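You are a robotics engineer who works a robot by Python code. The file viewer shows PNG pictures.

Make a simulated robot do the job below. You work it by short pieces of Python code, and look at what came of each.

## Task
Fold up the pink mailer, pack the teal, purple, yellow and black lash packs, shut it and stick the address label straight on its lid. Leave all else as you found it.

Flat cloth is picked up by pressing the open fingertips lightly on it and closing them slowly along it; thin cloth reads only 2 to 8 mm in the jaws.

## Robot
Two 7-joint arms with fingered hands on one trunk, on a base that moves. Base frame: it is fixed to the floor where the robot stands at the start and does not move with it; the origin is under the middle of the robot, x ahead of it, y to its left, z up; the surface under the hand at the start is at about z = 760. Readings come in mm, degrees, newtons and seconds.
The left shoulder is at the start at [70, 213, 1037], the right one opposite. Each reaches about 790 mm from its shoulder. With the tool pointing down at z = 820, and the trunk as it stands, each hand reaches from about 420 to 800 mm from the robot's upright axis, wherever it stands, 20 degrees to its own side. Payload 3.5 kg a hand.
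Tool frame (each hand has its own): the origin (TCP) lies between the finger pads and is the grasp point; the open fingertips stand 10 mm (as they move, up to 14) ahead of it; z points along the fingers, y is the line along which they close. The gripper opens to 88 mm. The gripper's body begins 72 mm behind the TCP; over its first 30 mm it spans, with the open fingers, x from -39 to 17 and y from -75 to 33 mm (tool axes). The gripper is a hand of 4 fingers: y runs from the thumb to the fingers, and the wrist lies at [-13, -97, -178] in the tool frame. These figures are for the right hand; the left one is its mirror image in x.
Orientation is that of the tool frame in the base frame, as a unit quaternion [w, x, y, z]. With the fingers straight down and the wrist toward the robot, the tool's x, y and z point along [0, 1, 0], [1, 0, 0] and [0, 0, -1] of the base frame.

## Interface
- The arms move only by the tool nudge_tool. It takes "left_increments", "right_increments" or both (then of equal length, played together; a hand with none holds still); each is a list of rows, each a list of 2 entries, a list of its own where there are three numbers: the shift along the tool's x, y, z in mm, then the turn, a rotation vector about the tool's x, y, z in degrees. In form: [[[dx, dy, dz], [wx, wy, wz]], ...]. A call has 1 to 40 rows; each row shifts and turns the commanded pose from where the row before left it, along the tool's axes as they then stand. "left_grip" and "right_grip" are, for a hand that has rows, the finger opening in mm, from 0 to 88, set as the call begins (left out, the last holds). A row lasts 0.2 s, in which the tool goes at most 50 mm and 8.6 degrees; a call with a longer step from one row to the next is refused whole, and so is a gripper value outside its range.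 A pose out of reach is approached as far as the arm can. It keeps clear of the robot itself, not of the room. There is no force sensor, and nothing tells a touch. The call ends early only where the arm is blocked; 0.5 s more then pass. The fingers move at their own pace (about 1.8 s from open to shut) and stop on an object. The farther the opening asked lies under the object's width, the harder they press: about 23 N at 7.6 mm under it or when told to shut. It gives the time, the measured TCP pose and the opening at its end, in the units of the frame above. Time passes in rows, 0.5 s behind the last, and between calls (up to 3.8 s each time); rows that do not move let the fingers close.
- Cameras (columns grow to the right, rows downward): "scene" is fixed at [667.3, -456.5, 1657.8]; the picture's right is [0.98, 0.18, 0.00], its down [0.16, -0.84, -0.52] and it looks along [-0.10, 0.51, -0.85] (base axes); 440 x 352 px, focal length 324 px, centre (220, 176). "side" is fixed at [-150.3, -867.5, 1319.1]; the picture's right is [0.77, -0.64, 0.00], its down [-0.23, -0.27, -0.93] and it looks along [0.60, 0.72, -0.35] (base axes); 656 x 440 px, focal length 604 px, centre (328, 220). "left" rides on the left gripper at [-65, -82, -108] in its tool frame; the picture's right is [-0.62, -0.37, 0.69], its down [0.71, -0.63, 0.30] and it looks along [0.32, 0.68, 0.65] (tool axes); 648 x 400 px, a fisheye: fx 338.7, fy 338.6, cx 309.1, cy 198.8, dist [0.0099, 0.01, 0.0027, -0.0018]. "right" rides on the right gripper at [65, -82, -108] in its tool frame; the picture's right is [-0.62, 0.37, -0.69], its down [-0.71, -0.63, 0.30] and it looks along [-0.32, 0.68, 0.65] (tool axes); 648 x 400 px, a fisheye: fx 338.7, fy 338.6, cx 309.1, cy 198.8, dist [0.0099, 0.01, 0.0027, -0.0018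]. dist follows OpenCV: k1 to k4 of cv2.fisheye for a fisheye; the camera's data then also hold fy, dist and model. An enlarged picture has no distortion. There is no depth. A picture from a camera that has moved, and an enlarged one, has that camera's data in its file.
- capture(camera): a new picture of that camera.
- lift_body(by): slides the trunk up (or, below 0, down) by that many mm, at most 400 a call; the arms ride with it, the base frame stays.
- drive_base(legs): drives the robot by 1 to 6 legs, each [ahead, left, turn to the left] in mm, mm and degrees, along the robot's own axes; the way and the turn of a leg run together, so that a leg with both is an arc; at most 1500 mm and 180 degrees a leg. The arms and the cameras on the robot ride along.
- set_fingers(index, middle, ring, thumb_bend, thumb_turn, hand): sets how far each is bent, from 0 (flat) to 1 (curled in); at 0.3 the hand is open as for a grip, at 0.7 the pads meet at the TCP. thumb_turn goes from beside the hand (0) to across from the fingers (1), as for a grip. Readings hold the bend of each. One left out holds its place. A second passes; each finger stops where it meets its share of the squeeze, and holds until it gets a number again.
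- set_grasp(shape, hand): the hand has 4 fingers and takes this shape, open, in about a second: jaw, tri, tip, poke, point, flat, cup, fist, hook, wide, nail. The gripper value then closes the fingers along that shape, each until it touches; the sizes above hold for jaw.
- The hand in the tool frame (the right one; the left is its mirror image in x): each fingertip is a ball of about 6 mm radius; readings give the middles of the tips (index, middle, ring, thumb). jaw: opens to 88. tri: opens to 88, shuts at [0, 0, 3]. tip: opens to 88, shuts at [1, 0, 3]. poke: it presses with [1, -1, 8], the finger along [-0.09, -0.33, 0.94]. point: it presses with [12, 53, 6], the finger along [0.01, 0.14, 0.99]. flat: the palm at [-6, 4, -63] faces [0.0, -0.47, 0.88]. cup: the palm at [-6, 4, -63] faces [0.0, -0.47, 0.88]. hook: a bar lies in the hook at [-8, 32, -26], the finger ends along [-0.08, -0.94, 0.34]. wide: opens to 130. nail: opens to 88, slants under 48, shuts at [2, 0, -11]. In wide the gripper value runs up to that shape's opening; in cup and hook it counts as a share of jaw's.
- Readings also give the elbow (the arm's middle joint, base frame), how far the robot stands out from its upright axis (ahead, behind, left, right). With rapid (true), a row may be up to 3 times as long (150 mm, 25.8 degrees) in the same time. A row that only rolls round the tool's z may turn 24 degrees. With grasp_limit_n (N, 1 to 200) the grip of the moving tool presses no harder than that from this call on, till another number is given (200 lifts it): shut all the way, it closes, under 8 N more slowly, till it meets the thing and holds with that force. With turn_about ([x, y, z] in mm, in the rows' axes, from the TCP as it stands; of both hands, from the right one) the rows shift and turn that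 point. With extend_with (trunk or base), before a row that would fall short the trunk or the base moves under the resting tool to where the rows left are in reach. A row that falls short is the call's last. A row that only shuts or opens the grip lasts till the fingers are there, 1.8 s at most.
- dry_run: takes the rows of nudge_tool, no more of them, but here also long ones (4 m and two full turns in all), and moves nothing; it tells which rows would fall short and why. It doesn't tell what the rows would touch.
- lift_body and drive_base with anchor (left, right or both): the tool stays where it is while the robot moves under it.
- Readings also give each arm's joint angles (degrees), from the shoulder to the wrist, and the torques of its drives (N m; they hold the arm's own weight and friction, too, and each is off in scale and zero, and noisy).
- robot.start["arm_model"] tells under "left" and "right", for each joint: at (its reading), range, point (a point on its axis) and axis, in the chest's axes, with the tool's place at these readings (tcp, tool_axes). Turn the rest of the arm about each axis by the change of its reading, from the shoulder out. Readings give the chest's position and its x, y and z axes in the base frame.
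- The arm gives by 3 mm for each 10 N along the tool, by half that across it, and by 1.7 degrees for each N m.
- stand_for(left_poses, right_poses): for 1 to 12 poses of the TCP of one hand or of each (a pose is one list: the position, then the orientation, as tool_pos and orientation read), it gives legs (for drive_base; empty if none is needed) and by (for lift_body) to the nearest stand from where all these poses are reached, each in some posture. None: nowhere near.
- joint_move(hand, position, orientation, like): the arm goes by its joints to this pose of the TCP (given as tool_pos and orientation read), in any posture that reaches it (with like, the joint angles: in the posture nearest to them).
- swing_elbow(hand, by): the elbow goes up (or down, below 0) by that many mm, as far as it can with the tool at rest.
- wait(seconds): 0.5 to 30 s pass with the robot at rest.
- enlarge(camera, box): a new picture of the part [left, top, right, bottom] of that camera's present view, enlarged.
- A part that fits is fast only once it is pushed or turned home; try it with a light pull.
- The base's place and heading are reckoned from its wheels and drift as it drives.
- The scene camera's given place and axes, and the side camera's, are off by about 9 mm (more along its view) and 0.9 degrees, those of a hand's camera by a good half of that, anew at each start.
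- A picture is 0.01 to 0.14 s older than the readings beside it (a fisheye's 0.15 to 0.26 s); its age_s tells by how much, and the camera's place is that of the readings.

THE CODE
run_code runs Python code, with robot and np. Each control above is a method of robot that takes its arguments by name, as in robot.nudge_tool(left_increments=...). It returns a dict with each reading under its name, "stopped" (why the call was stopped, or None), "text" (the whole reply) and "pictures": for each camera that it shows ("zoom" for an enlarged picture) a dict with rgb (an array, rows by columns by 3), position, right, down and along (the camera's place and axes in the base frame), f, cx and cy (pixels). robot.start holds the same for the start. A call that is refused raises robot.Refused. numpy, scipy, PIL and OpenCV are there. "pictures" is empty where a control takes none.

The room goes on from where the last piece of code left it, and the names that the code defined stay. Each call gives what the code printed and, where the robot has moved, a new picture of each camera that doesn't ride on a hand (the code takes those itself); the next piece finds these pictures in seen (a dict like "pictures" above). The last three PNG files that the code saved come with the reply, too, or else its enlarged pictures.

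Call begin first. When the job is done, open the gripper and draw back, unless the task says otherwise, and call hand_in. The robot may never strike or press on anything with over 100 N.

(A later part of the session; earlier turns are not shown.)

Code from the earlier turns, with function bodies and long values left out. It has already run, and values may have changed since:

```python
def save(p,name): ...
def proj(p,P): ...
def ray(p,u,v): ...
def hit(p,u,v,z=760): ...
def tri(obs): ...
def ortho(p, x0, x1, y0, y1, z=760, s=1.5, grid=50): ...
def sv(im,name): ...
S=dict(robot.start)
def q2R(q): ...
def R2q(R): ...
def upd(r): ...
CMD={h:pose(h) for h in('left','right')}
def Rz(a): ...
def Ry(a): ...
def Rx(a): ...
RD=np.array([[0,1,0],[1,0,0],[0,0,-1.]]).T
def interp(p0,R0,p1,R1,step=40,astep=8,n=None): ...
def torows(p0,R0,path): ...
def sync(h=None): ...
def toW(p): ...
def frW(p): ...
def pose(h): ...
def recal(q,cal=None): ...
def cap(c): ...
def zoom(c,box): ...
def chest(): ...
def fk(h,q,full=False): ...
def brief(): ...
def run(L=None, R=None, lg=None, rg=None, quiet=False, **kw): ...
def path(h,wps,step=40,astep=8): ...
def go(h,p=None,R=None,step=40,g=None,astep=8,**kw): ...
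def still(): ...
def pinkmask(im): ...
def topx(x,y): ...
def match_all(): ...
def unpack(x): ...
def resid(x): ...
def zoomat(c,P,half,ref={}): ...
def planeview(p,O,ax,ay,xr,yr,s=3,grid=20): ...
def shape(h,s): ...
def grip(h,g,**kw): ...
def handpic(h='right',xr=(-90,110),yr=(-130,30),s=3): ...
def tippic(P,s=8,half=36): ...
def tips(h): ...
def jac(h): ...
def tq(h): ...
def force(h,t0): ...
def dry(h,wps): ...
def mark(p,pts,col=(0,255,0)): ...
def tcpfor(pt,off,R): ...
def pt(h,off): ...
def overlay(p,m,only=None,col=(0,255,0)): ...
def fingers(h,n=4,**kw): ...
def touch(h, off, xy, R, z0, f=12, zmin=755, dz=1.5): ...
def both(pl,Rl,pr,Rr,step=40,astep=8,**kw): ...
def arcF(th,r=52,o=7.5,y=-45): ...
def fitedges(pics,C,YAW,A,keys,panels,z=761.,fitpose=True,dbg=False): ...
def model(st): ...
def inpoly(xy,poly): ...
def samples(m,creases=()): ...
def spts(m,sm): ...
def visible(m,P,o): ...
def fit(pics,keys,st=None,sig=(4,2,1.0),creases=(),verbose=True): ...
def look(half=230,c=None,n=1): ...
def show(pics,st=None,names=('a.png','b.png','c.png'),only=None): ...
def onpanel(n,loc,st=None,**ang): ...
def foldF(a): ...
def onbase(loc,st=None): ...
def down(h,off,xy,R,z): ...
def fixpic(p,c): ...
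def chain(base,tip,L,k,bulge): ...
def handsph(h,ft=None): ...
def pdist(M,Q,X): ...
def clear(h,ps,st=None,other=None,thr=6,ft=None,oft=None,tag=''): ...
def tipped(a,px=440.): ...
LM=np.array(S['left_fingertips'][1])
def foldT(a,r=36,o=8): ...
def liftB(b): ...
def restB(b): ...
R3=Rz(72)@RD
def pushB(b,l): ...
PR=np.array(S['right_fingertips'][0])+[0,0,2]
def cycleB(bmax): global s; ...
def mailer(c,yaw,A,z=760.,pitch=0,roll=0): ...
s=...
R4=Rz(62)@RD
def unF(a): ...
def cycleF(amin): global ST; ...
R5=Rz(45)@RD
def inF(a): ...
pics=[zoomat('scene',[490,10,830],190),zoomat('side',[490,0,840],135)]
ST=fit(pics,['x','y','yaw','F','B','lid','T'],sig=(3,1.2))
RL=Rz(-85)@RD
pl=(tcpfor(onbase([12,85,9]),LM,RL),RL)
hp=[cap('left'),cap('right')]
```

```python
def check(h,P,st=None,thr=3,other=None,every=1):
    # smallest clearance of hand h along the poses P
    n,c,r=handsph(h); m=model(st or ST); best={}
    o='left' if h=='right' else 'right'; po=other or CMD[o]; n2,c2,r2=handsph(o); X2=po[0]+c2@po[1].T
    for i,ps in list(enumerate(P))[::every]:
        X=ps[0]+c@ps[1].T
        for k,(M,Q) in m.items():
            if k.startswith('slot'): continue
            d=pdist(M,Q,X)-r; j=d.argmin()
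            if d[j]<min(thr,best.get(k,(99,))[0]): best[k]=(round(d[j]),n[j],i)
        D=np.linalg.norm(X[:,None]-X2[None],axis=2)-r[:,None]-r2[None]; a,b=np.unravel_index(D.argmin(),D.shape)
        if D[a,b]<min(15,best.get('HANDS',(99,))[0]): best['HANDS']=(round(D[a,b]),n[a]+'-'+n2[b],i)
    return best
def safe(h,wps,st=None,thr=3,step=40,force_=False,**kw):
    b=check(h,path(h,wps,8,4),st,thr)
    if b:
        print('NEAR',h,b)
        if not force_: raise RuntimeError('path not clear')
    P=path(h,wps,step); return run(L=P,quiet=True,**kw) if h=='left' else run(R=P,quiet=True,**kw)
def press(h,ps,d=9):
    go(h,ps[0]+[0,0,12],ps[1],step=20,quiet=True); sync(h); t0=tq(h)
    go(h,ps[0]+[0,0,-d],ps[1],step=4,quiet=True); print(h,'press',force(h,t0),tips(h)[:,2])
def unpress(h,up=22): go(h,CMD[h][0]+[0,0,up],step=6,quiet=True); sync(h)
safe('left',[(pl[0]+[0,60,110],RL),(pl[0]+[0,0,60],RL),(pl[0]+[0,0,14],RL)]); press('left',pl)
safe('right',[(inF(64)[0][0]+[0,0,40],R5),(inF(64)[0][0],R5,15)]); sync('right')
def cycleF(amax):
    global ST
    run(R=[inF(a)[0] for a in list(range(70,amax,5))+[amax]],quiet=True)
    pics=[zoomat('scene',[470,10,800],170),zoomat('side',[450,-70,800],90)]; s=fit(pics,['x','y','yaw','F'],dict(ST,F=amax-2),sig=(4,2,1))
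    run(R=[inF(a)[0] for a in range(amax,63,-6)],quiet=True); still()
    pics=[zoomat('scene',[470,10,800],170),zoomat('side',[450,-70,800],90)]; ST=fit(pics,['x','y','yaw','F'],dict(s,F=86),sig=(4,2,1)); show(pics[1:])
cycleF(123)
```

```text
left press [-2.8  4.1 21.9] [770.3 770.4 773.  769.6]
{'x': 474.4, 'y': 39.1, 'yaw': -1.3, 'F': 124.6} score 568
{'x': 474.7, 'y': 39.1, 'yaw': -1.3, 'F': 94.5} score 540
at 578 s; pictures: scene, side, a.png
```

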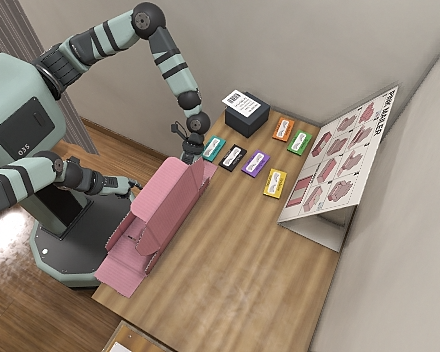

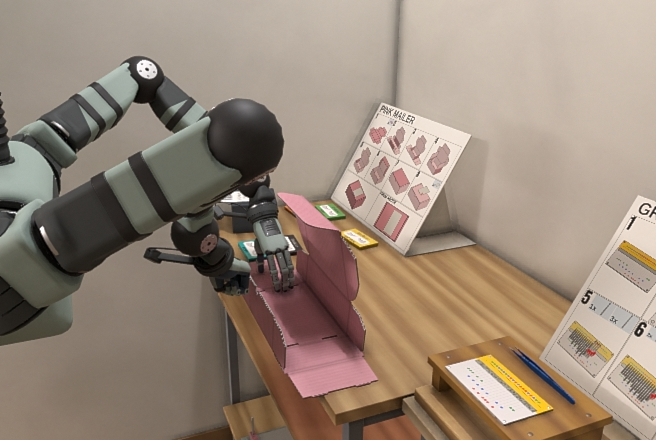

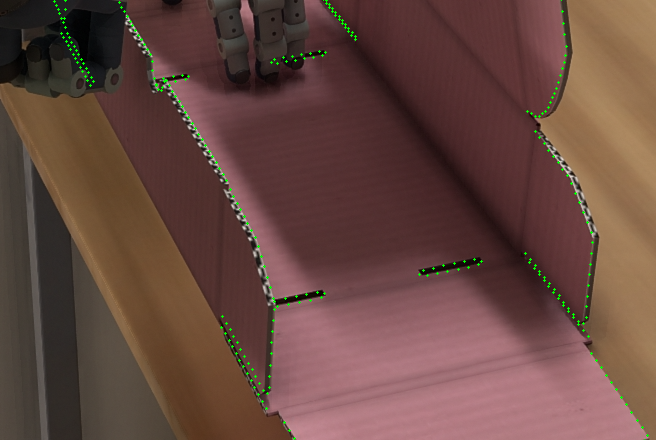

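```python
safe('right',[(CMD['right'][0]+[0,0,42],R5),(unF(107)[0][0]+[0,0,35],R4),(unF(107)[0][0],R4,12)],step=25); sync('right')
def cycleF(amin):
    global ST
    run(R=[unF(a)[0] for a in list(range(102,amin,-4))+[amin]],quiet=True)
    pics=[zoomat('scene',[470,10,800],170),zoomat('side',[450,-70,800],90)]; s=fit(pics,['x','y','yaw','F'],dict(ST,F=amin+5),sig=(4,2,1))
    run(R=[unF(a)[0] for a in range(amin,107,4)],quiet=True); still()
    pics=[zoomat('scene',[470,10,800],170),zoomat('side',[450,-70,800],90)]; ST=fit(pics,['x','y','yaw','F'],dict(s,F=91),sig=(4,2,1))
cycleF(76)
if ST['F']>91.5: cycleF(int(round(76-(ST['F']-90))))
save(zoomat('side',[450,-90,800],60),'a.png')
```

```text
{'x': 474.7, 'y': 39.1, 'yaw': -1.3, 'F': 78.8} score 594
{'x': 474.9, 'y': 39.4, 'yaw': -1.3, 'F': 83.1} score 603
at 590 s; pictures: scene, side, a.png
```

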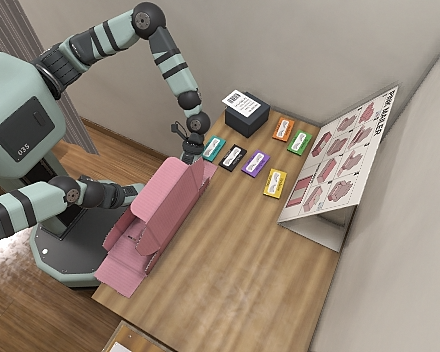

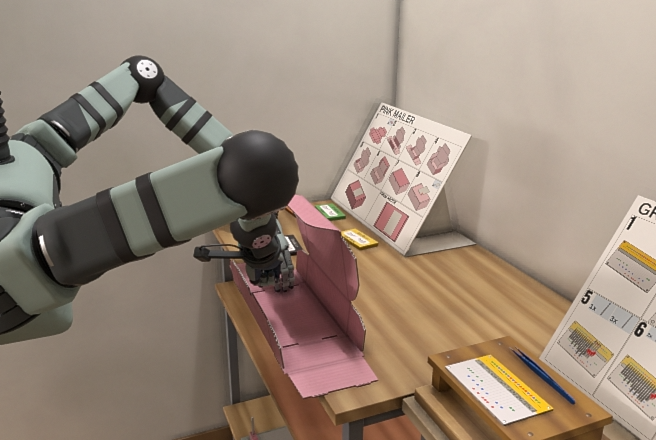

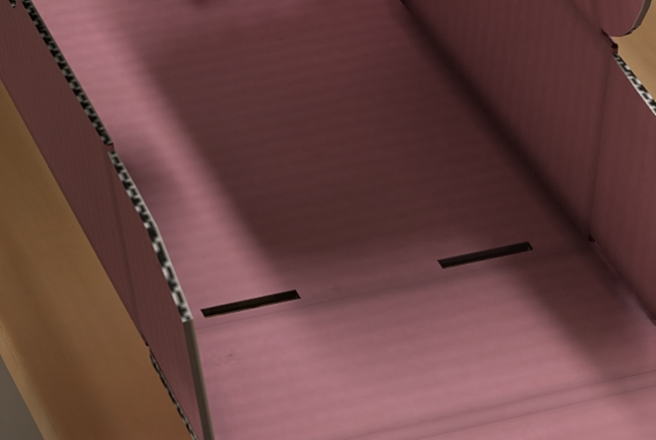

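```python
safe('right',[(CMD['right'][0]+[0,0,38],R4,15),(CMD['right'][0]+[-10,-190,80],R4),([470,-230,1010],R3),([560,-150,1030],R3)])
unpress('left')
pl=(tcpfor(onbase([-2,134,9]),LM,RL),RL); go('left',pl[0]+[0,0,14],RL,quiet=True); press('left',pl)
pics=[zoomat('scene',[490,10,830],190),zoomat('side',[490,0,840],135)]; ST=fit(pics,['x','y','yaw','F','B','lid','T'],sig=(3,1.2))
ps=pushB(76,0)[0]
safe('right',[(ps[0]+[0,0,60],R3),(ps[0],R3,20)]); sync('right')
run(R=[pushB(b,l)[0] for b,l in zip(np.linspace(78,101,10),np.linspace(1,21,10))],quiet=True)
def cycleB(bmax):
    global s
    run(R=[pushB(b,22)[0] for b in list(np.arange(101,bmax,3))+[bmax]],quiet=True)
    pics=look(c=[480,20,840],half=200); s=fit(pics,['x','y','yaw','B','lid','T'],dict(ST,B=bmax,lid=21),sig=(6,3,1))
    run(R=[pushB(b,max(0,22-(bmax-b)*0.6))[0] for b in np.arange(bmax,bmax-46,-3)],quiet=True); still()
    pics=look(c=[500,20,850],half=200); s=fit(pics,['x','y','yaw','B','lid','T'],dict(s,B=bmax-31,lid=9),sig=(6,3,1)); show(pics[1:],s)
cycleB(124)
```

```text
left press [-2.6  1.7 16.6] [769.3 769.6 771.9 769.1]
{'x': 474.5, 'y': 39.4, 'yaw': -1.3, 'F': 83.6, 'B': 86.9, 'lid': 10.1, 'T': 67.7} score 670
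{'x': 476.0, 'y': 37.2, 'yaw': -1.5, 'B': 124.0, 'lid': 21.4, 'T': 64.0} score 475
{'x': 476.2, 'y': 37.6, 'yaw': -1.2, 'B': 98.3, 'lid': 8.7, 'T': 67.6} score 560
at 614 s; pictures: scene, side, a.png
```

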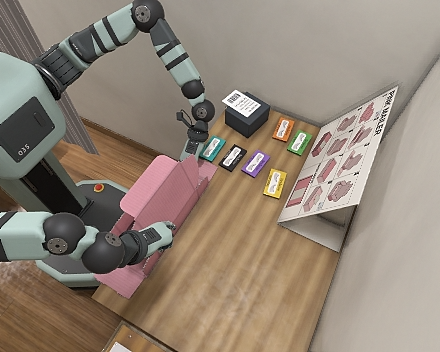

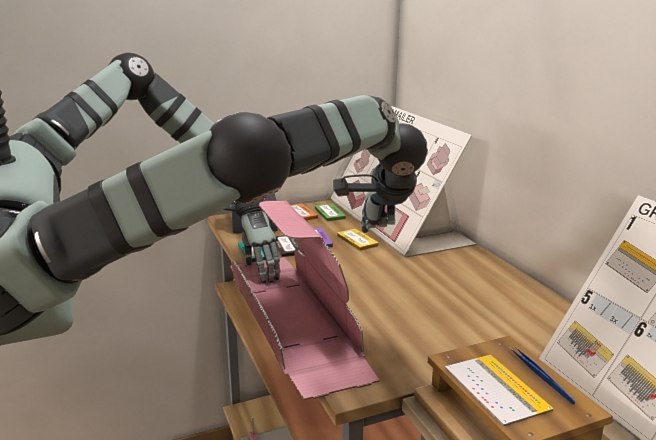

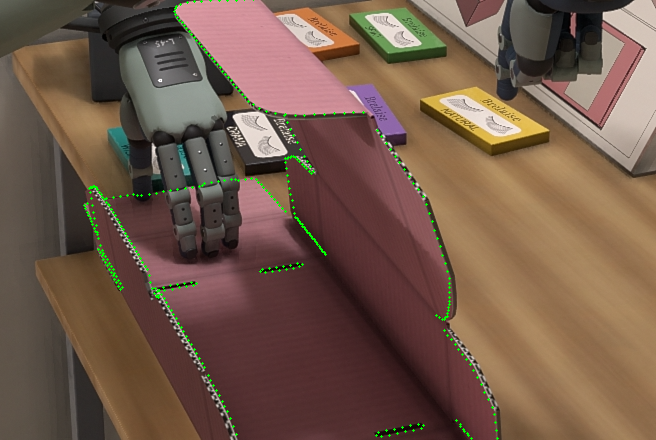

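```python
ST=dict(s); R6=Rz(40)@RD
def backL(b,l): 
    st=dict(ST,B=b,lid=l); return (tcpfor(onpanel('DR',[14,106,7.5],st),PR,R6),R6),st
seq=list(zip(np.linspace(104,71,12),np.linspace(12,-10,12)))
for b,l in seq[::3]+seq[-1:]: clear('right',backL(b,l)[0],dict(ST,B=min(b,98),lid=min(l,8.7)),tag=round(b))
p0=backL(*seq[0])[0]
safe('right',[(CMD['right'][0]+[0,0,50],R3),(p0[0]+[0,-20,70],R6),(p0[0],R6,15)]); sync('right')
run(R=[backL(b,l)[0] for b,l in seq],quiet=True)
pics=look(c=[540,20,850],half=200); s=fit(pics,['x','y','yaw','B','lid','T'],dict(ST,B=73,lid=-8),sig=(6,3,1))
run(R=[backL(b,l)[0] for b,l in seq[::-1][:10]],quiet=True); go('right',CMD['right'][0]+[-10,-60,50],quiet=True); still()
pics=look(c=[520,20,850],half=200); ST=fit(pics,['x','y','yaw','F','B','lid','T'],dict(s,B=85,lid=-3),sig=(6,3,1)); show(pics[1:])
```

```text
104 right 
95 right lid:idx1 5,idx2 6 | DR:idx1 -5,idx2 -4
86 right lid:idx1 6 | DR:idx1 -2,idx2 -2
77 right DR:idx2 -1,idx1 2
71 right DR:idx2 -1,idx1 4
{'x': 475.8, 'y': 36.4, 'yaw': -1.3, 'B': 63.4, 'lid': 1.4, 'T': 66.6} score 512
{'x': 476.4, 'y': 36.5, 'yaw': -1.3, 'F': 82.8, 'B': 75.5, 'lid': -0.1, 'T': 68.7} score 546
at 628 s; pictures: scene, side, a.png
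```

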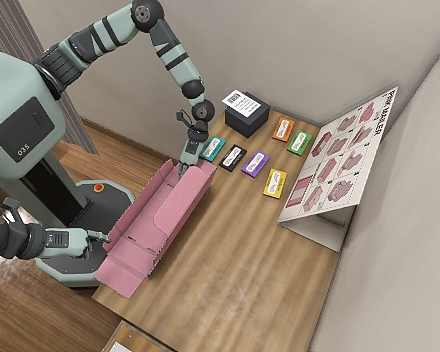

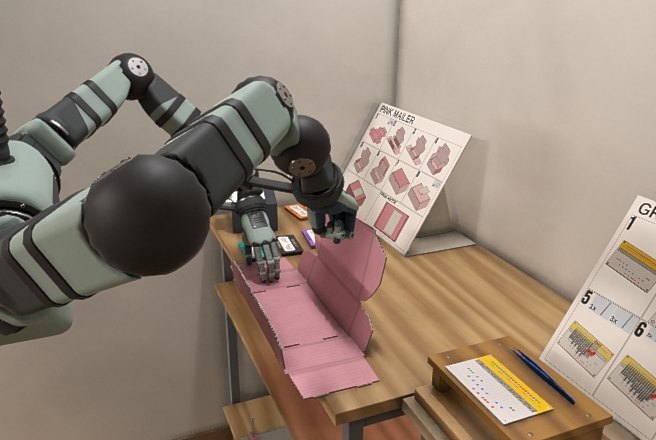

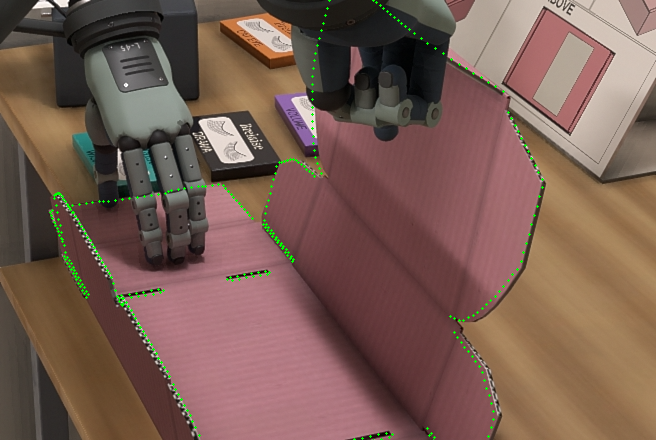

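```python
unpress('left')
RL=Rz(-85)@RD
pl=(tcpfor(onbase([0,20,9]),LM,RL),RL)
safe('left',[(pl[0]+[0,0,16],RL)],thr=2); press('left',pl)
ES={'FR':1,'FL':-1,'BL':1,'BR':-1}
def earpose(n,a,yaw,off,wall,d=50,h=36,o=7):
    st=dict(ST); st[n]=a; st[n[0]]=wall; R=Rz(yaw)@RD
    return (tcpfor(onpanel(n,[d,-ES[n]*h,-o],st),off,R),R),st
def BRp(a): return earpose('BR',a,np.interp(a,[0,115],[92,62]),PR,np.interp(a,[0,25,70,100],[76,90,90,84]))
def FRp(a): return earpose('FR',a,np.interp(a,[0,115],[70,75]),PR,np.interp(a,[0,25,70,100],[83,92,92,88]))
for f in(BRp,FRp):
    for a in(-12,0,30,60,90,118):
        ps,st=f(a); st2=dict(st); 
        if a<0: st2=dict(ST)
        clear('right',ps,st2,tag=a)
ps=BRp(-14)[0]
dry('right',[(ps[0]+[0,-60,90],ps[1]),(ps[0]+[0,-30,0],ps[1]),ps]+[BRp(a)[0] for a in range(0,120,20)])
```

```text
left press [ 1.2  1.4 14.2] [767.7 768.4 770.4 767.1]
-12 right 
0 right BR:idx1 -3,idx2 -3
30 right BR:idx1 -1,idx2 -0
60 right BR:idx1 -3,idx2 -2
90 right BR:idx1 -4,idx2 -3
118 right BR:idx1 -4,idx2 -4
-12 right FR:idx1 4,idx2 4
0 right FR:idx1 -7,idx2 -6
30 right FR:idx1 -5,idx2 -4
60 right FR:idx1 -5,idx2 -4
90 right FR:idx1 -4,idx2 -3
118 right FR:idx1 -2,idx2 -1
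every row is in reach
right fingertips at the last pose, as now bent (base frame): [[412.0, -186.0, 804.0], [389.0, -243.0, 851.0], [398.0, -254.0, 856.0], [399.0, -204.0, 832.0]]
at 636 s; pictures: scene, side
```

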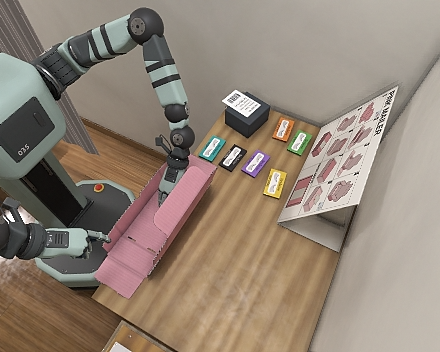

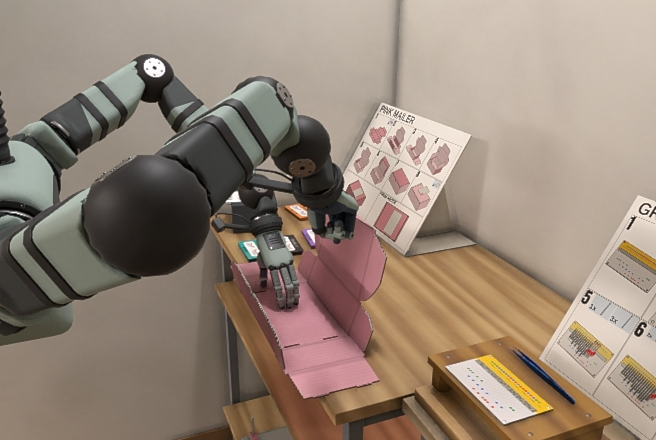

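```python
go('left',CMD['left'][0]+[0,0,-2],quiet=True)
ps=BRp(-14)[0]
safe('right',[([500,-200,960],ps[1]),(ps[0]+[0,-45,90],ps[1]),(ps[0]+[0,-30,0],ps[1],25),(ps[0],ps[1],10)]); sync('right')
def earlook(n,guess,keys,side=-1):
    c=onbase([45 if n[0]=='B' else -45,side*100,35]); pics=[zoomat('scene',c,130),zoomat('side',c,80)]+[cap('right' if side<0 else 'left')]
    return pics,fit(pics,keys,dict(ST,**guess),sig=(6,3,1.2))
run(R=[BRp(a)[0] for a in range(-8,113,6)],quiet=True)
pics,s=earlook('BR',dict(BR=113,B=84),['x','y','yaw','B','BR','lid'])
run(R=[BRp(a)[0] for a in range(106,63,-7)],quiet=True); go('right',CMD['right'][0]+[-10,-50,30],quiet=True); still()
pics,s=earlook('BR',dict(BR=85,B=84),['x','y','yaw','B','BR','lid']); show(pics[:2],s)
```

```text
{'x': 478.2, 'y': 36.8, 'yaw': -1.9, 'B': 88.6, 'BR': 107.0, 'lid': 0.5} score 505
{'x': 475.7, 'y': 37.0, 'yaw': -1.3, 'B': 86.2, 'BR': 76.8, 'lid': 2.4} score 538
at 653 s; pictures: scene, side, a.png, b.png
```

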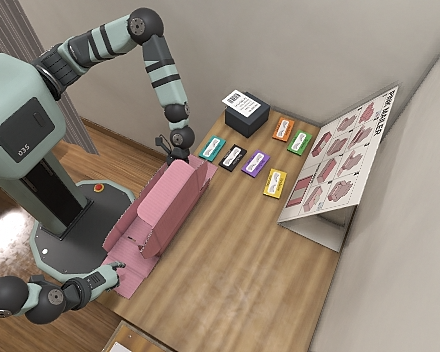

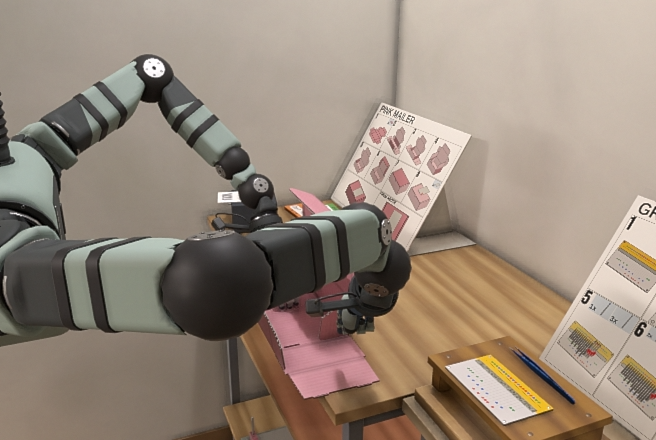

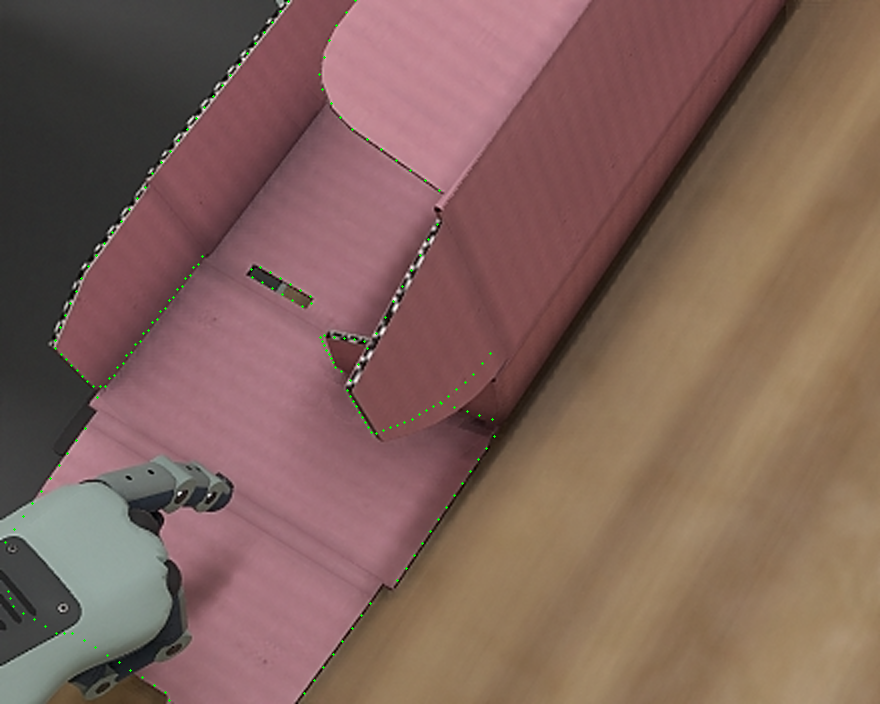

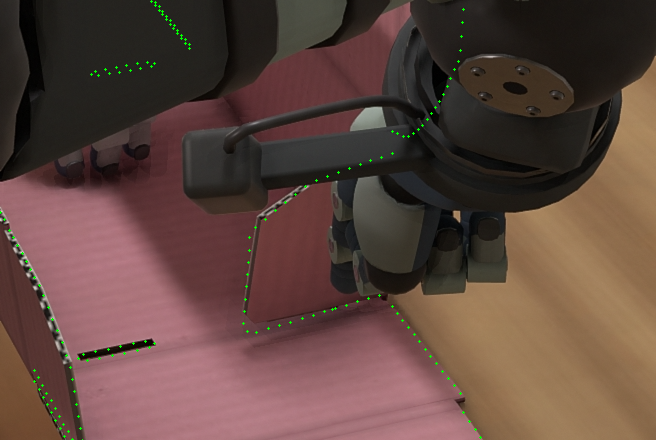

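```python
ST=dict(s,B=84,lid=5)
run(R=path('right',[(BRp(62)[0][0]+[0,-10,0],BRp(62)[0][1],20)]),quiet=True)
run(R=[BRp(a)[0] for a in list(range(68,123,6))+[123]],quiet=True)
pics,s=earlook('BR',dict(BR=119,B=85),['B','BR'])
run(R=[BRp(a)[0] for a in range(116,69,-7)],quiet=True); go('right',CMD['right'][0]+[-10,-50,40],quiet=True); still()
pics,s=earlook('BR',dict(BR=88),['x','y','yaw','B','BR','lid']); ST=dict(s)
ps=FRp(-22)[0]
safe('right',[(ps[0]+[0,-40,70],ps[1]),(ps[0],ps[1],15)]); sync('right')
run(R=[FRp(a)[0] for a in range(-14,119,6)],quiet=True)
pics,s=earlook('FR',dict(FR=117,F=88),['x','y','yaw','F','FR'])
run(R=[FRp(a)[0] for a in range(111,63,-7)],quiet=True); go('right',CMD['right'][0]+[0,-70,50],quiet=True); still()
pics,s=earlook('FR',dict(FR=87,F=88),['x','y','yaw','F','FR','BR','B']); show([pics[0],pics[2]],s)
```

```text
{'B': 81.0, 'BR': 122.9} score 530
{'x': 475.6, 'y': 37.0, 'yaw': -1.3, 'B': 85.4, 'BR': 86.3, 'lid': -1.5} score 554
{'x': 496.0, 'y': 49.9, 'yaw': 11.1, 'F': 110.1, 'FR': 181.5} score 502
{'x': 500.8, 'y': 53.2, 'yaw': 9.9, 'F': 106.2, 'FR': 88.6, 'BR': 86.1, 'B': 85.9} score 335
at 678 s; pictures: scene, side, a.png, b.png
```

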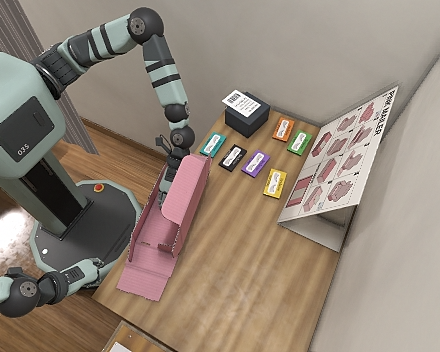

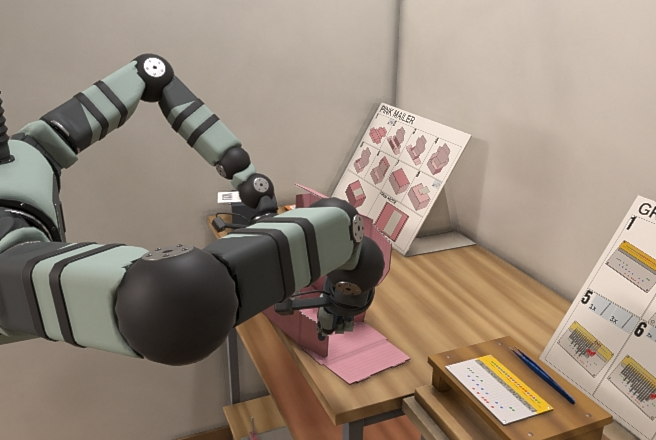

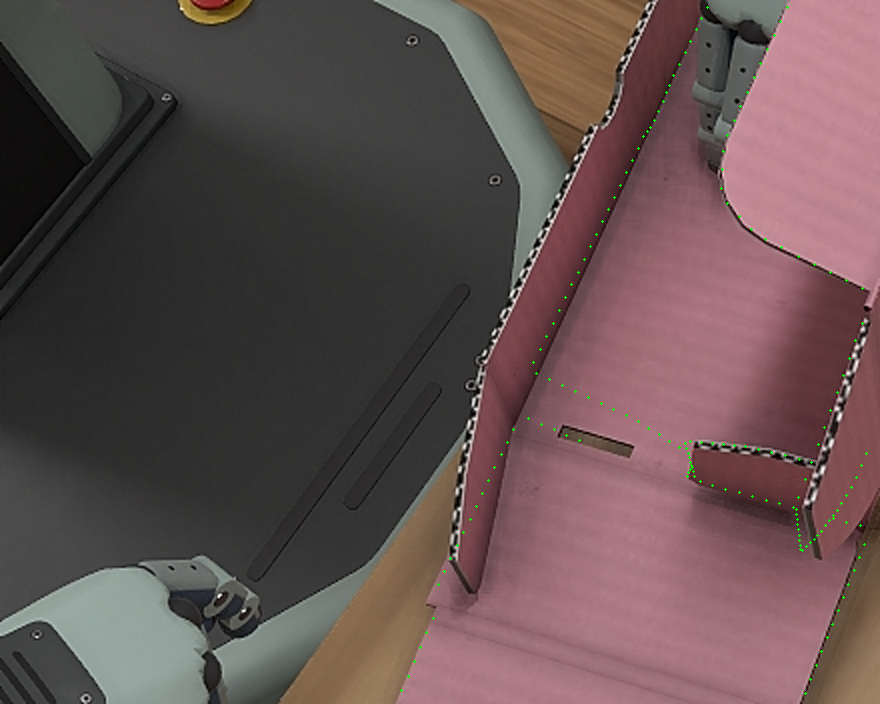

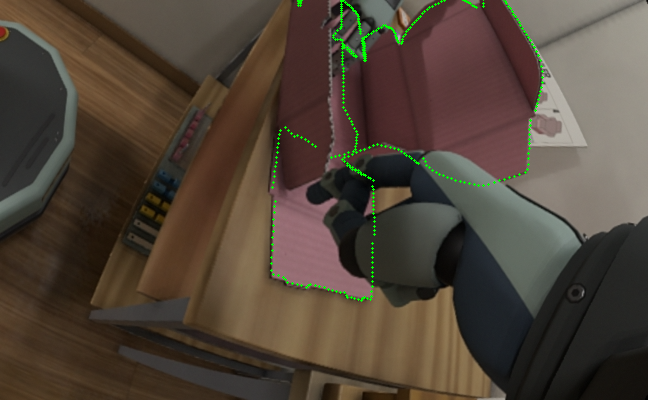

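```python
go('right',[420,-260,960],Rz(40)@RD,quiet=True); still()
pics=[zoomat('scene',[500,30,800],230),zoomat('side',[500,0,820],150)]
ST=fit(pics,['x','y','yaw','F','FR','BR','B','lid'],dict(ST,x=500,y=52,yaw=10.5,F=90,FR=8,B=84,BR=86,lid=3),sig=(5,2.5,1.2)); show(pics[:1])
save(zoomat('side',onbase([-62,-140,15]),40),'b.png')
print(tips('left'),S['left_bend'])
```

```text
{'x': 496.7, 'y': 50.8, 'yaw': 11.4, 'F': 105.3, 'FR': 5.6, 'BR': 86.3, 'B': 79.2, 'lid': 7.0} score 603
[[463.4  58.5 770.6]
 [476.8  58.6 770.3]
 [491.1  58.1 773.5]
 [458.5 153.8 769.4]] [0.31, 0.3, 0.3, 0.38, 0.97]
at 684 s; pictures: scene, side, a.png, b.png
```

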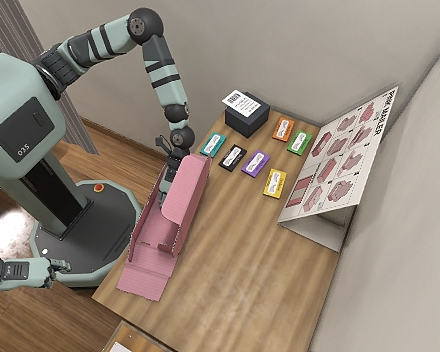

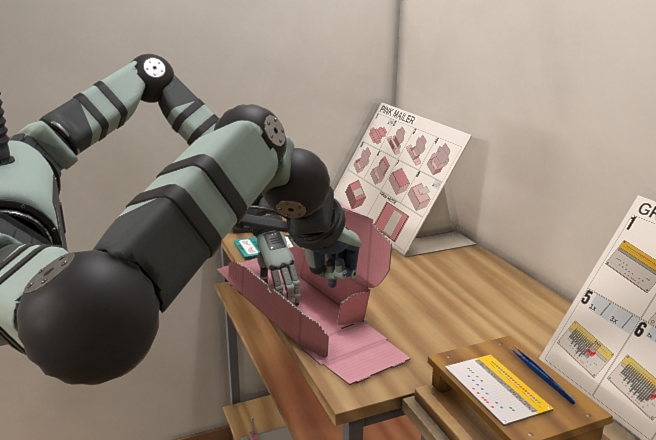

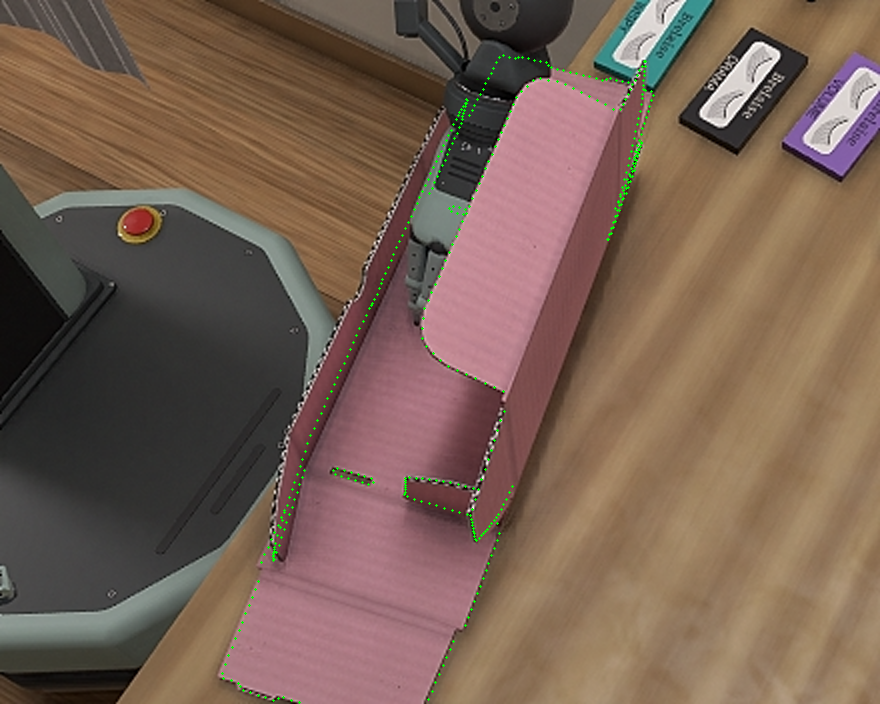

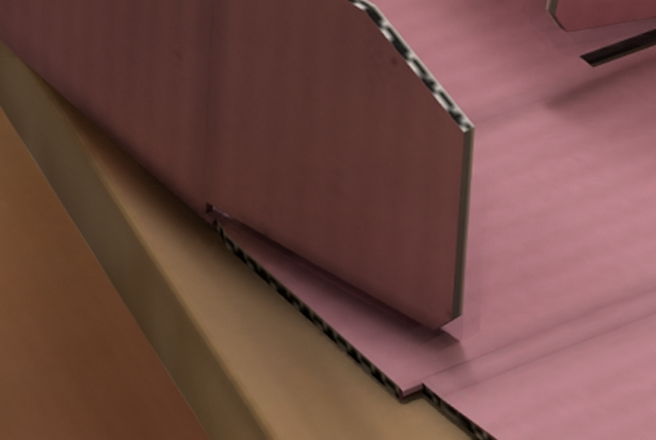

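```python
ST=fit(pics,['x','y','yaw','F','FR'],dict(ST,F=95,FR=11),sig=(2,1))
unpress('left')
RL=Rz(-85+ST['yaw'])@RD
pl=(tcpfor(onbase([-28,-45,9]),LM,RL),RL); clear('left',pl,thr=8)
safe('left',[(pl[0]+[0,0,16],RL)],thr=2,step=15); press('left',pl,d=13)
def earpose(n,a,yaw,off,wall,d=50,h=36,o=7):
    st=dict(ST); st[n]=a; st[n[0]]=wall; R=Rz(yaw+ST['yaw'])@RD
    return (tcpfor(onpanel(n,[d,-ES[n]*h,-o],st),off,R),R),st
def FRp(a): return earpose('FR',a,np.interp(a,[0,115],[70,75]),PR,np.interp(a,[0,25,70,100],[95,95,92,90]),d=53,h=22)
for a in(-10,10,40,70,100,120):
    ps,st=FRp(a); clear('right',ps,st if a>10 else ST,tag=a)
```

```text
{'x': 496.5, 'y': 51.0, 'yaw': 11.4, 'F': 94.7, 'FR': 12.4} score 561
 left base:mid2 -2,idx2 0,th2 2 | F:th0 -0,th1 4 | table:mid2 1
NEAR left {'F': (1, 'th0', 7)}
Traceback (most recent call last):
  File "code71", line 6, in <module>
    safe('left',[(pl[0]+[0,0,16],RL)],thr=2,step=15); press('left',pl,d=13)
    ~~~~^^^^^^^^^^^^^^^^^^^^^^^^^^^^^^^^^^^^^^^^^^^^
  File "code63", line 19, in safe
    if not force_: raise RuntimeError('path not clear')
                   ^^^^^^^^^^^^^^^^^^^^^^^^^^^^^^^^^^^^
RuntimeError: path not clear
at 687 s; pictures: scene, side
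```

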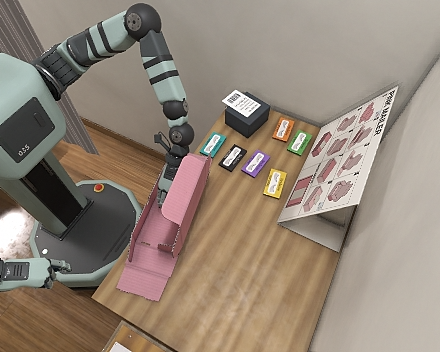

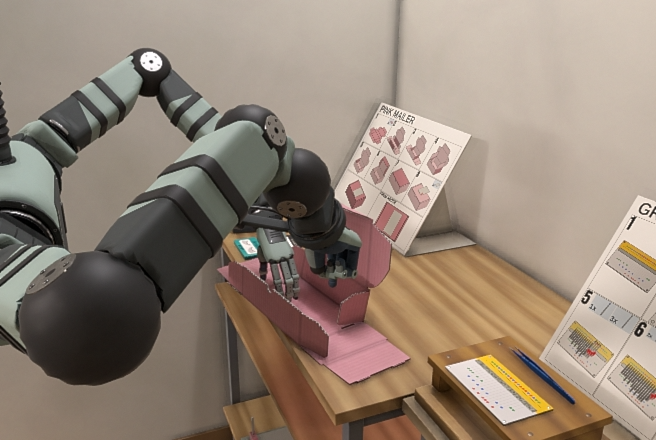

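```python
RL=Rz(-90+ST['yaw'])@RD
pl=(tcpfor(onbase([-38,-45,9]),LM,RL),RL); clear('left',pl,thr=8)
p1=(tcpfor(onbase([-28,-45,9]),LM,RL),RL)
safe('left',[(p1[0]+[0,0,16],RL)],thr=2,step=15); go('left',pl[0]+[0,0,6],RL,step=5,quiet=True); sync('left'); tl=tq('left')
go('left',pl[0]+[0,0,-13],RL,step=4,quiet=True); print(force('left',tl),tips('left')[:,2])
pics=[zoomat('scene',[500,30,800],200),zoomat('side',[480,-30,800],110)]; ST=fit(pics,['x','y','yaw','F','FR'],dict(ST,F=92),sig=(4,2,1))
def earpose(n,a,yaw,off,wall,d=50,h=36,o=7):
    st=dict(ST); st[n]=a; st[n[0]]=wall; R=Rz(yaw+ST['yaw'])@RD
    return (tcpfor(onpanel(n,[d,-ES[n]*h,-o],st),off,R),R),st
def FRp(a): return earpose('FR',a,np.interp(a,[0,115],[70,75]),PR,91,d=53,h=24)
for a in(-10,10,40,70,100,120):
    ps,st=FRp(a); clear('right',ps,st if a>10 else ST,tag=a)
ps=FRp(-10)[0]
safe('right',[(ps[0]+[0,-40,80],ps[1]),(ps[0],ps[1],15)]); sync('right'); tr=tq('right')
run(R=[FRp(a)[0] for a in range(-4,63,6)],quiet=True); print(force('right',tr),S['right_fingertips'][0])
pics,s=earlook('FR',dict(FR=60,F=91),['x','y','yaw','F','FR']); show([pics[0],pics[2]],s)
```

```text
left base:mid2 -2,idx2 0,th2 2 | F:th0 -3,idx0 1,th1 1 | table:mid2 1
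[-4.5  4.9 27.1] [769.3 769.7 772.  768.1]
{'x': 496.7, 'y': 50.9, 'yaw': 11.5, 'F': 91.5, 'FR': 12.2} score 558
-10 right 
10 right FR:idx1 3,idx2 5
40 right FR:idx1 4,idx2 5
70 right 
100 right 
120 right FR:idx1 6
[-0.7  1.3 -1.1] [13.1, 37.9, 3.5]
{'x': 496.3, 'y': 49.8, 'yaw': 11.5, 'F': 93.5, 'FR': 50.7} score 475
at 697 s; pictures: scene, side, a.png, b.png
```

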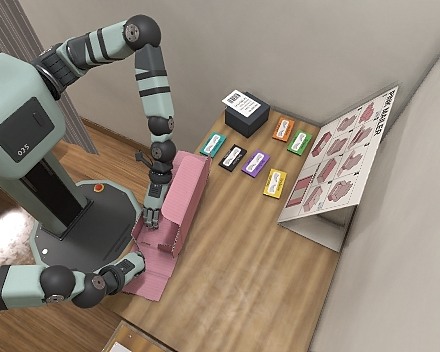

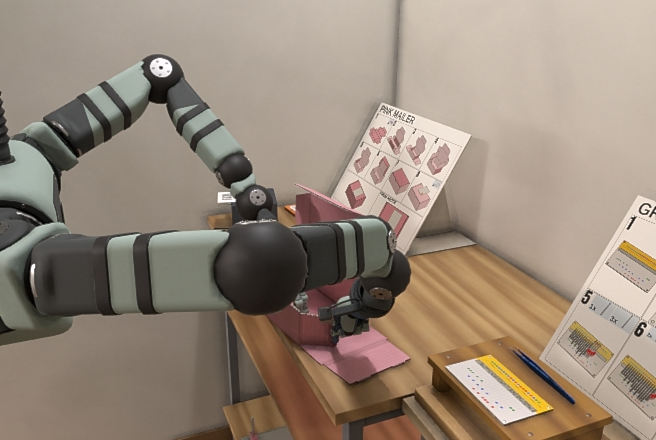

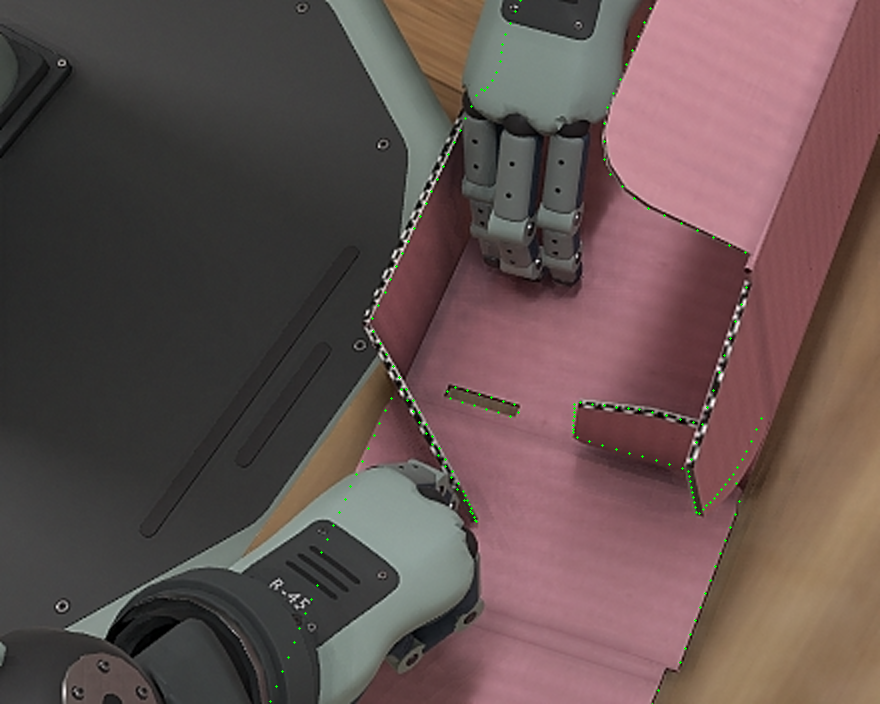

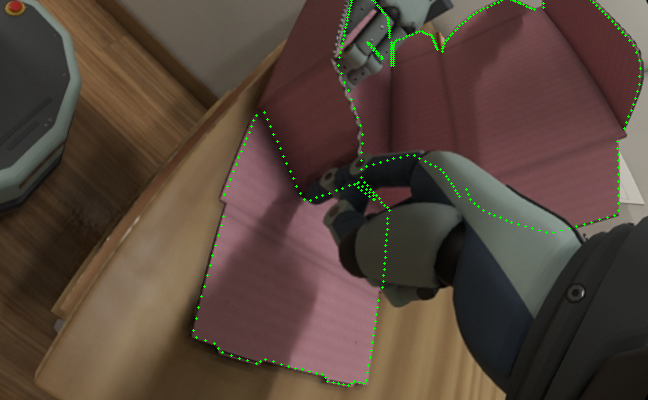

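```python
run(R=[FRp(a)[0] for a in (50,40,30,20,10)],quiet=True); print(S['right_fingertips'][0],S['right_bend'])
go('right',CMD['right'][0]+[-15,-25,0],quiet=True)
shape('right','jaw'); shape('right','point'); upd(robot.wait(seconds=1.5)); fingers('right',thumb_turn=1,thumb_bend=1,n=1); PR=np.array(S['right_fingertips'][0])+[0,0,2]
def FRp(a): return earpose('FR',a,np.interp(a,[0,115],[70,75]),PR,92,d=51,h=26)
go('right',*FRp(5)[0],step=15,quiet=True); sync('right'); tr=tq('right')
for a0,a1 in((11,71),(77,95),(101,120)):
    run(R=[FRp(a)[0] for a in list(range(a0,a1,6))+[a1]],quiet=True); print(a1,force('right',tr),S['right_fingertips'][0])
    pics,s=earlook('FR',dict(FR=a1-3,F=92),['x','y','yaw','F','FR'])
    if abs(s['yaw']-ST['yaw'])>2 or s['FR']<a1-14: break
show([pics[0]],s)
```

```text
[11.5, 38.4, 3.9] [0.4, 1.0, 1.0, 1.0, 0.93]
right [0.29, 1.0, 1.0, 1.0, 0.93] [[12.5, 52.0, 0.5], [-7.7, -5.9, -47.9], [-20.8, -7.0, -52.7], [10.5, 30.4, -28.4]]
71 [-2.5 -0.2 -1.8] [11.7, 51.2, 0.2]
{'x': 495.2, 'y': 50.2, 'yaw': 11.7, 'F': 94.6, 'FR': 71.3} score 475
95 [ 1.8  2.6 -5.6] [11.7, 51.2, 0.2]
{'x': 495.7, 'y': 50.5, 'yaw': 11.6, 'F': 110.1, 'FR': 97.6} score 444
120 [-0.2  0.9 -3.5] [11.2, 52.4, -0.2]
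{'x': 495.8, 'y': 49.9, 'yaw': 11.5, 'F': 92.4, 'FR': 119.5} score 512
at 717 s; pictures: scene, side, a.png
```

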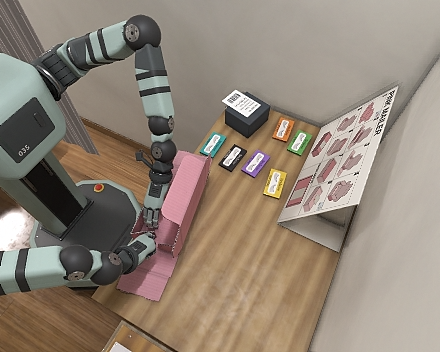

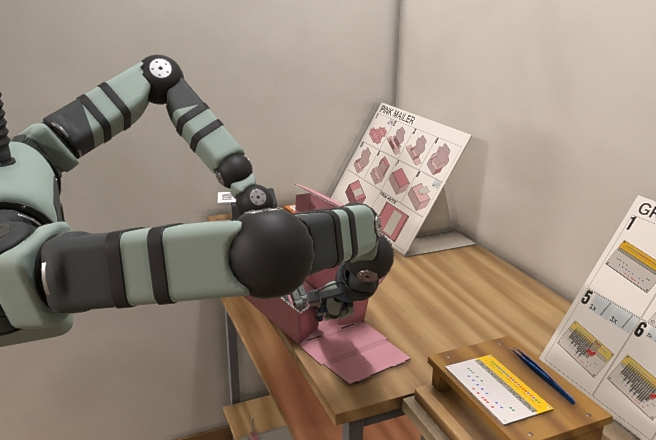

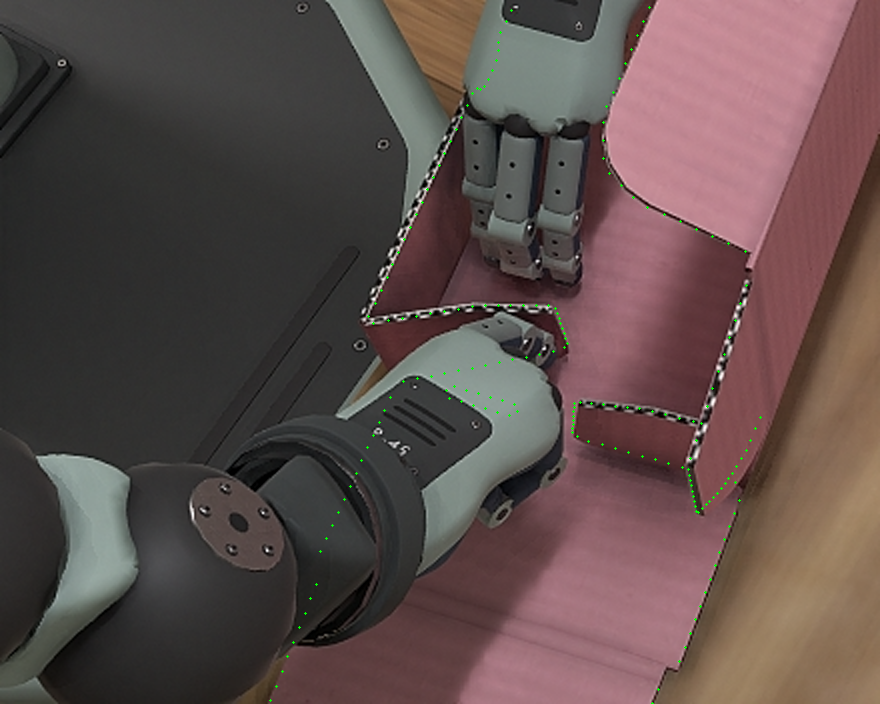

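```python
run(R=[FRp(a)[0] for a in range(113,63,-7)],quiet=True); go('right',CMD['right'][0]+[10,-60,60],quiet=True); go('right',[420,-260,960],Rz(40)@RD,quiet=True)
unpress('left',18); go('left',CMD['left'][0]+Rz(ST['yaw'])@[10,0,0],step=5,quiet=True)
safe('left',[(CMD['left'][0]+Rz(ST['yaw'])@[0,170,25],None),([440,330,930],Rz(-50)@RD)],thr=0)
still()
pics=[zoomat('scene',[500,50,800],220),zoomat('side',[500,20,820],140),zoomat('side',onbase([0,-105,40]),70),cap('right'),cap('left')]
ST=fit(pics,['x','y','yaw','F','FR','BR','B','lid','T','DR','DL'],dict(ST,F=92,FR=89,B=81,lid=6),sig=(3,1.5,0.8)); show([pics[2],pics[4]])
```

```text
{'x': 496.7, 'y': 50.4, 'yaw': 11.6, 'F': 90.9, 'FR': 85.5, 'BR': 85.5, 'B': 81.2, 'lid': 4.0, 'T': 69.1, 'DR': -2.1, 'DL': -1.0} score 1045
at 730 s; pictures: scene, side, a.png, b.png
```

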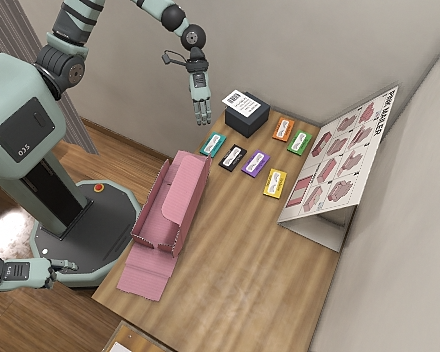

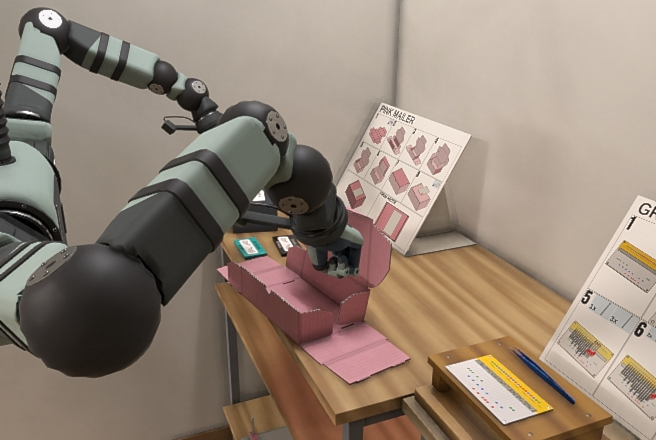

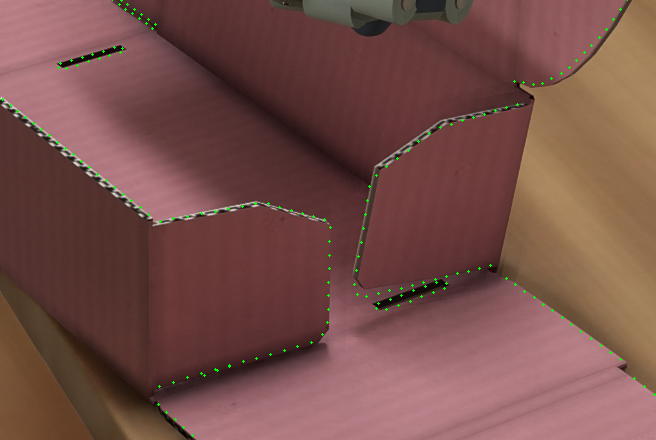

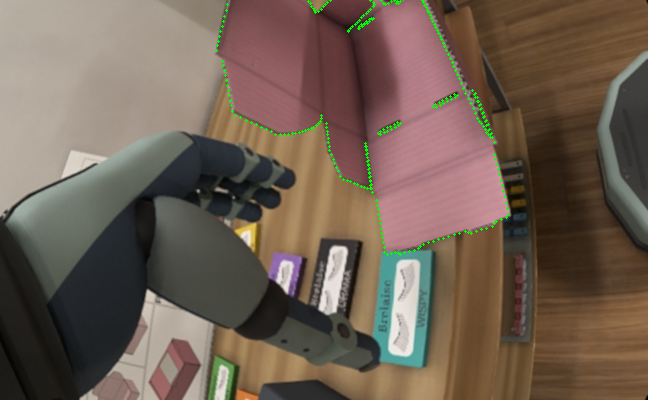

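```python
shape('right','jaw'); shape('left','point'); upd(robot.wait(seconds=2)); fingers('left',thumb_turn=1,thumb_bend=1,n=1)
PL=np.array(S['left_fingertips'][0])+[0,0,2]; RM=np.array(S['right_fingertips'][1]); print(S['right_fingertips'])
RR=Rz(90+ST['yaw'])@RD
def B2W(v): return Rz(ST['yaw'])@np.array(v,float)
pr=(tcpfor(onbase([-37,45,9]),RM,RR),RR); p1=(tcpfor(onbase([-28,45,9]),RM,RR),RR)
clear('right',pr,thr=8)
dry('right',[(p1[0]+B2W([-20,-120,110]),RR),(p1[0]+B2W([-10,0,80]),RR),p1])
safe('right',[(p1[0]+B2W([-20,-120,110]),RR),(p1[0]+B2W([-5,0,75]),RR),(p1[0]+[0,0,16],RR,15)],thr=1)
go('right',pr[0]+[0,0,6],RR,step=5,quiet=True); sync('right'); tr=tq('right')
go('right',pr[0]+[0,0,-13],RR,step=4,quiet=True); print(force('right',tr),tips('right')[:,2])
pics=[zoomat('scene',[500,60,800],220),cap('left')]; ST=fit(pics,['x','y','yaw','F'],sig=(3,1.2))
def BLp(a): return earpose('BL',a,np.interp(a,[0,115],[-92,-62]),PL,np.interp(a,[0,25,70,100],[80,88,88,83]),h=32)
def FLp(a): return earpose('FL',a,np.interp(a,[0,115],[-70,-75]),PL,92,d=51,h=26)
for a in(-14,30,60,90,120):
    ps,st=BLp(a); clear('left',ps,st if a>0 else ST,tag=a)
ps=BLp(-14)[0]
dry('left',[(ps[0]+B2W([0,45,90]),ps[1]),(ps[0]+B2W([0,30,0]),ps[1]),ps]+[BLp(a)[0] for a in range(0,125,20)])
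```

```text
left [0.28, 1.0, 1.0, 1.0, 0.92] [[-10.3, 50.7, 2.6], [7.6, -5.8, -48.1], [21.3, -8.5, -52.9], [-9.9, 27.9, -24.7]]
[[5.4, 49.9, 1.0], [-8.6, 50.0, 2.3], [-23.1, 50.5, -0.4], [0.0, -50.2, 1.6]]
 right base:mid2 -1,th2 -0,idx2 1 | F:th0 4,idx0 7,idx1 7 | table:mid2 2
every row is in reach
right fingertips at the last pose, as now bent (base frame): [[414.0, -27.0, 768.0], [428.0, -28.0, 767.0], [441.0, -29.0, 770.0], [409.0, -127.0, 770.0]]
[-1.  -4.9 21.2] [770.1 768.8 771.8 767.1]
{'x': 496.5, 'y': 50.0, 'yaw': 11.5, 'F': 91.7} score 469
-14 left 
30 left BL:idx1 -1,idx2 -1
60 left BL:idx1 -2,idx2 -2
90 left BL:idx1 -3,idx2 -2
120 left BL:idx1 -3,idx2 -2
every row is in reach
left fingertips at the last pose, as now bent (base frame): [[482.0, 9.0, 799.0], [478.0, 69.0, 849.0], [489.0, 76.0, 854.0], [474.0, 31.0, 826.0]]
at 746 s; pictures: scene, side, 764_zoom.png
```

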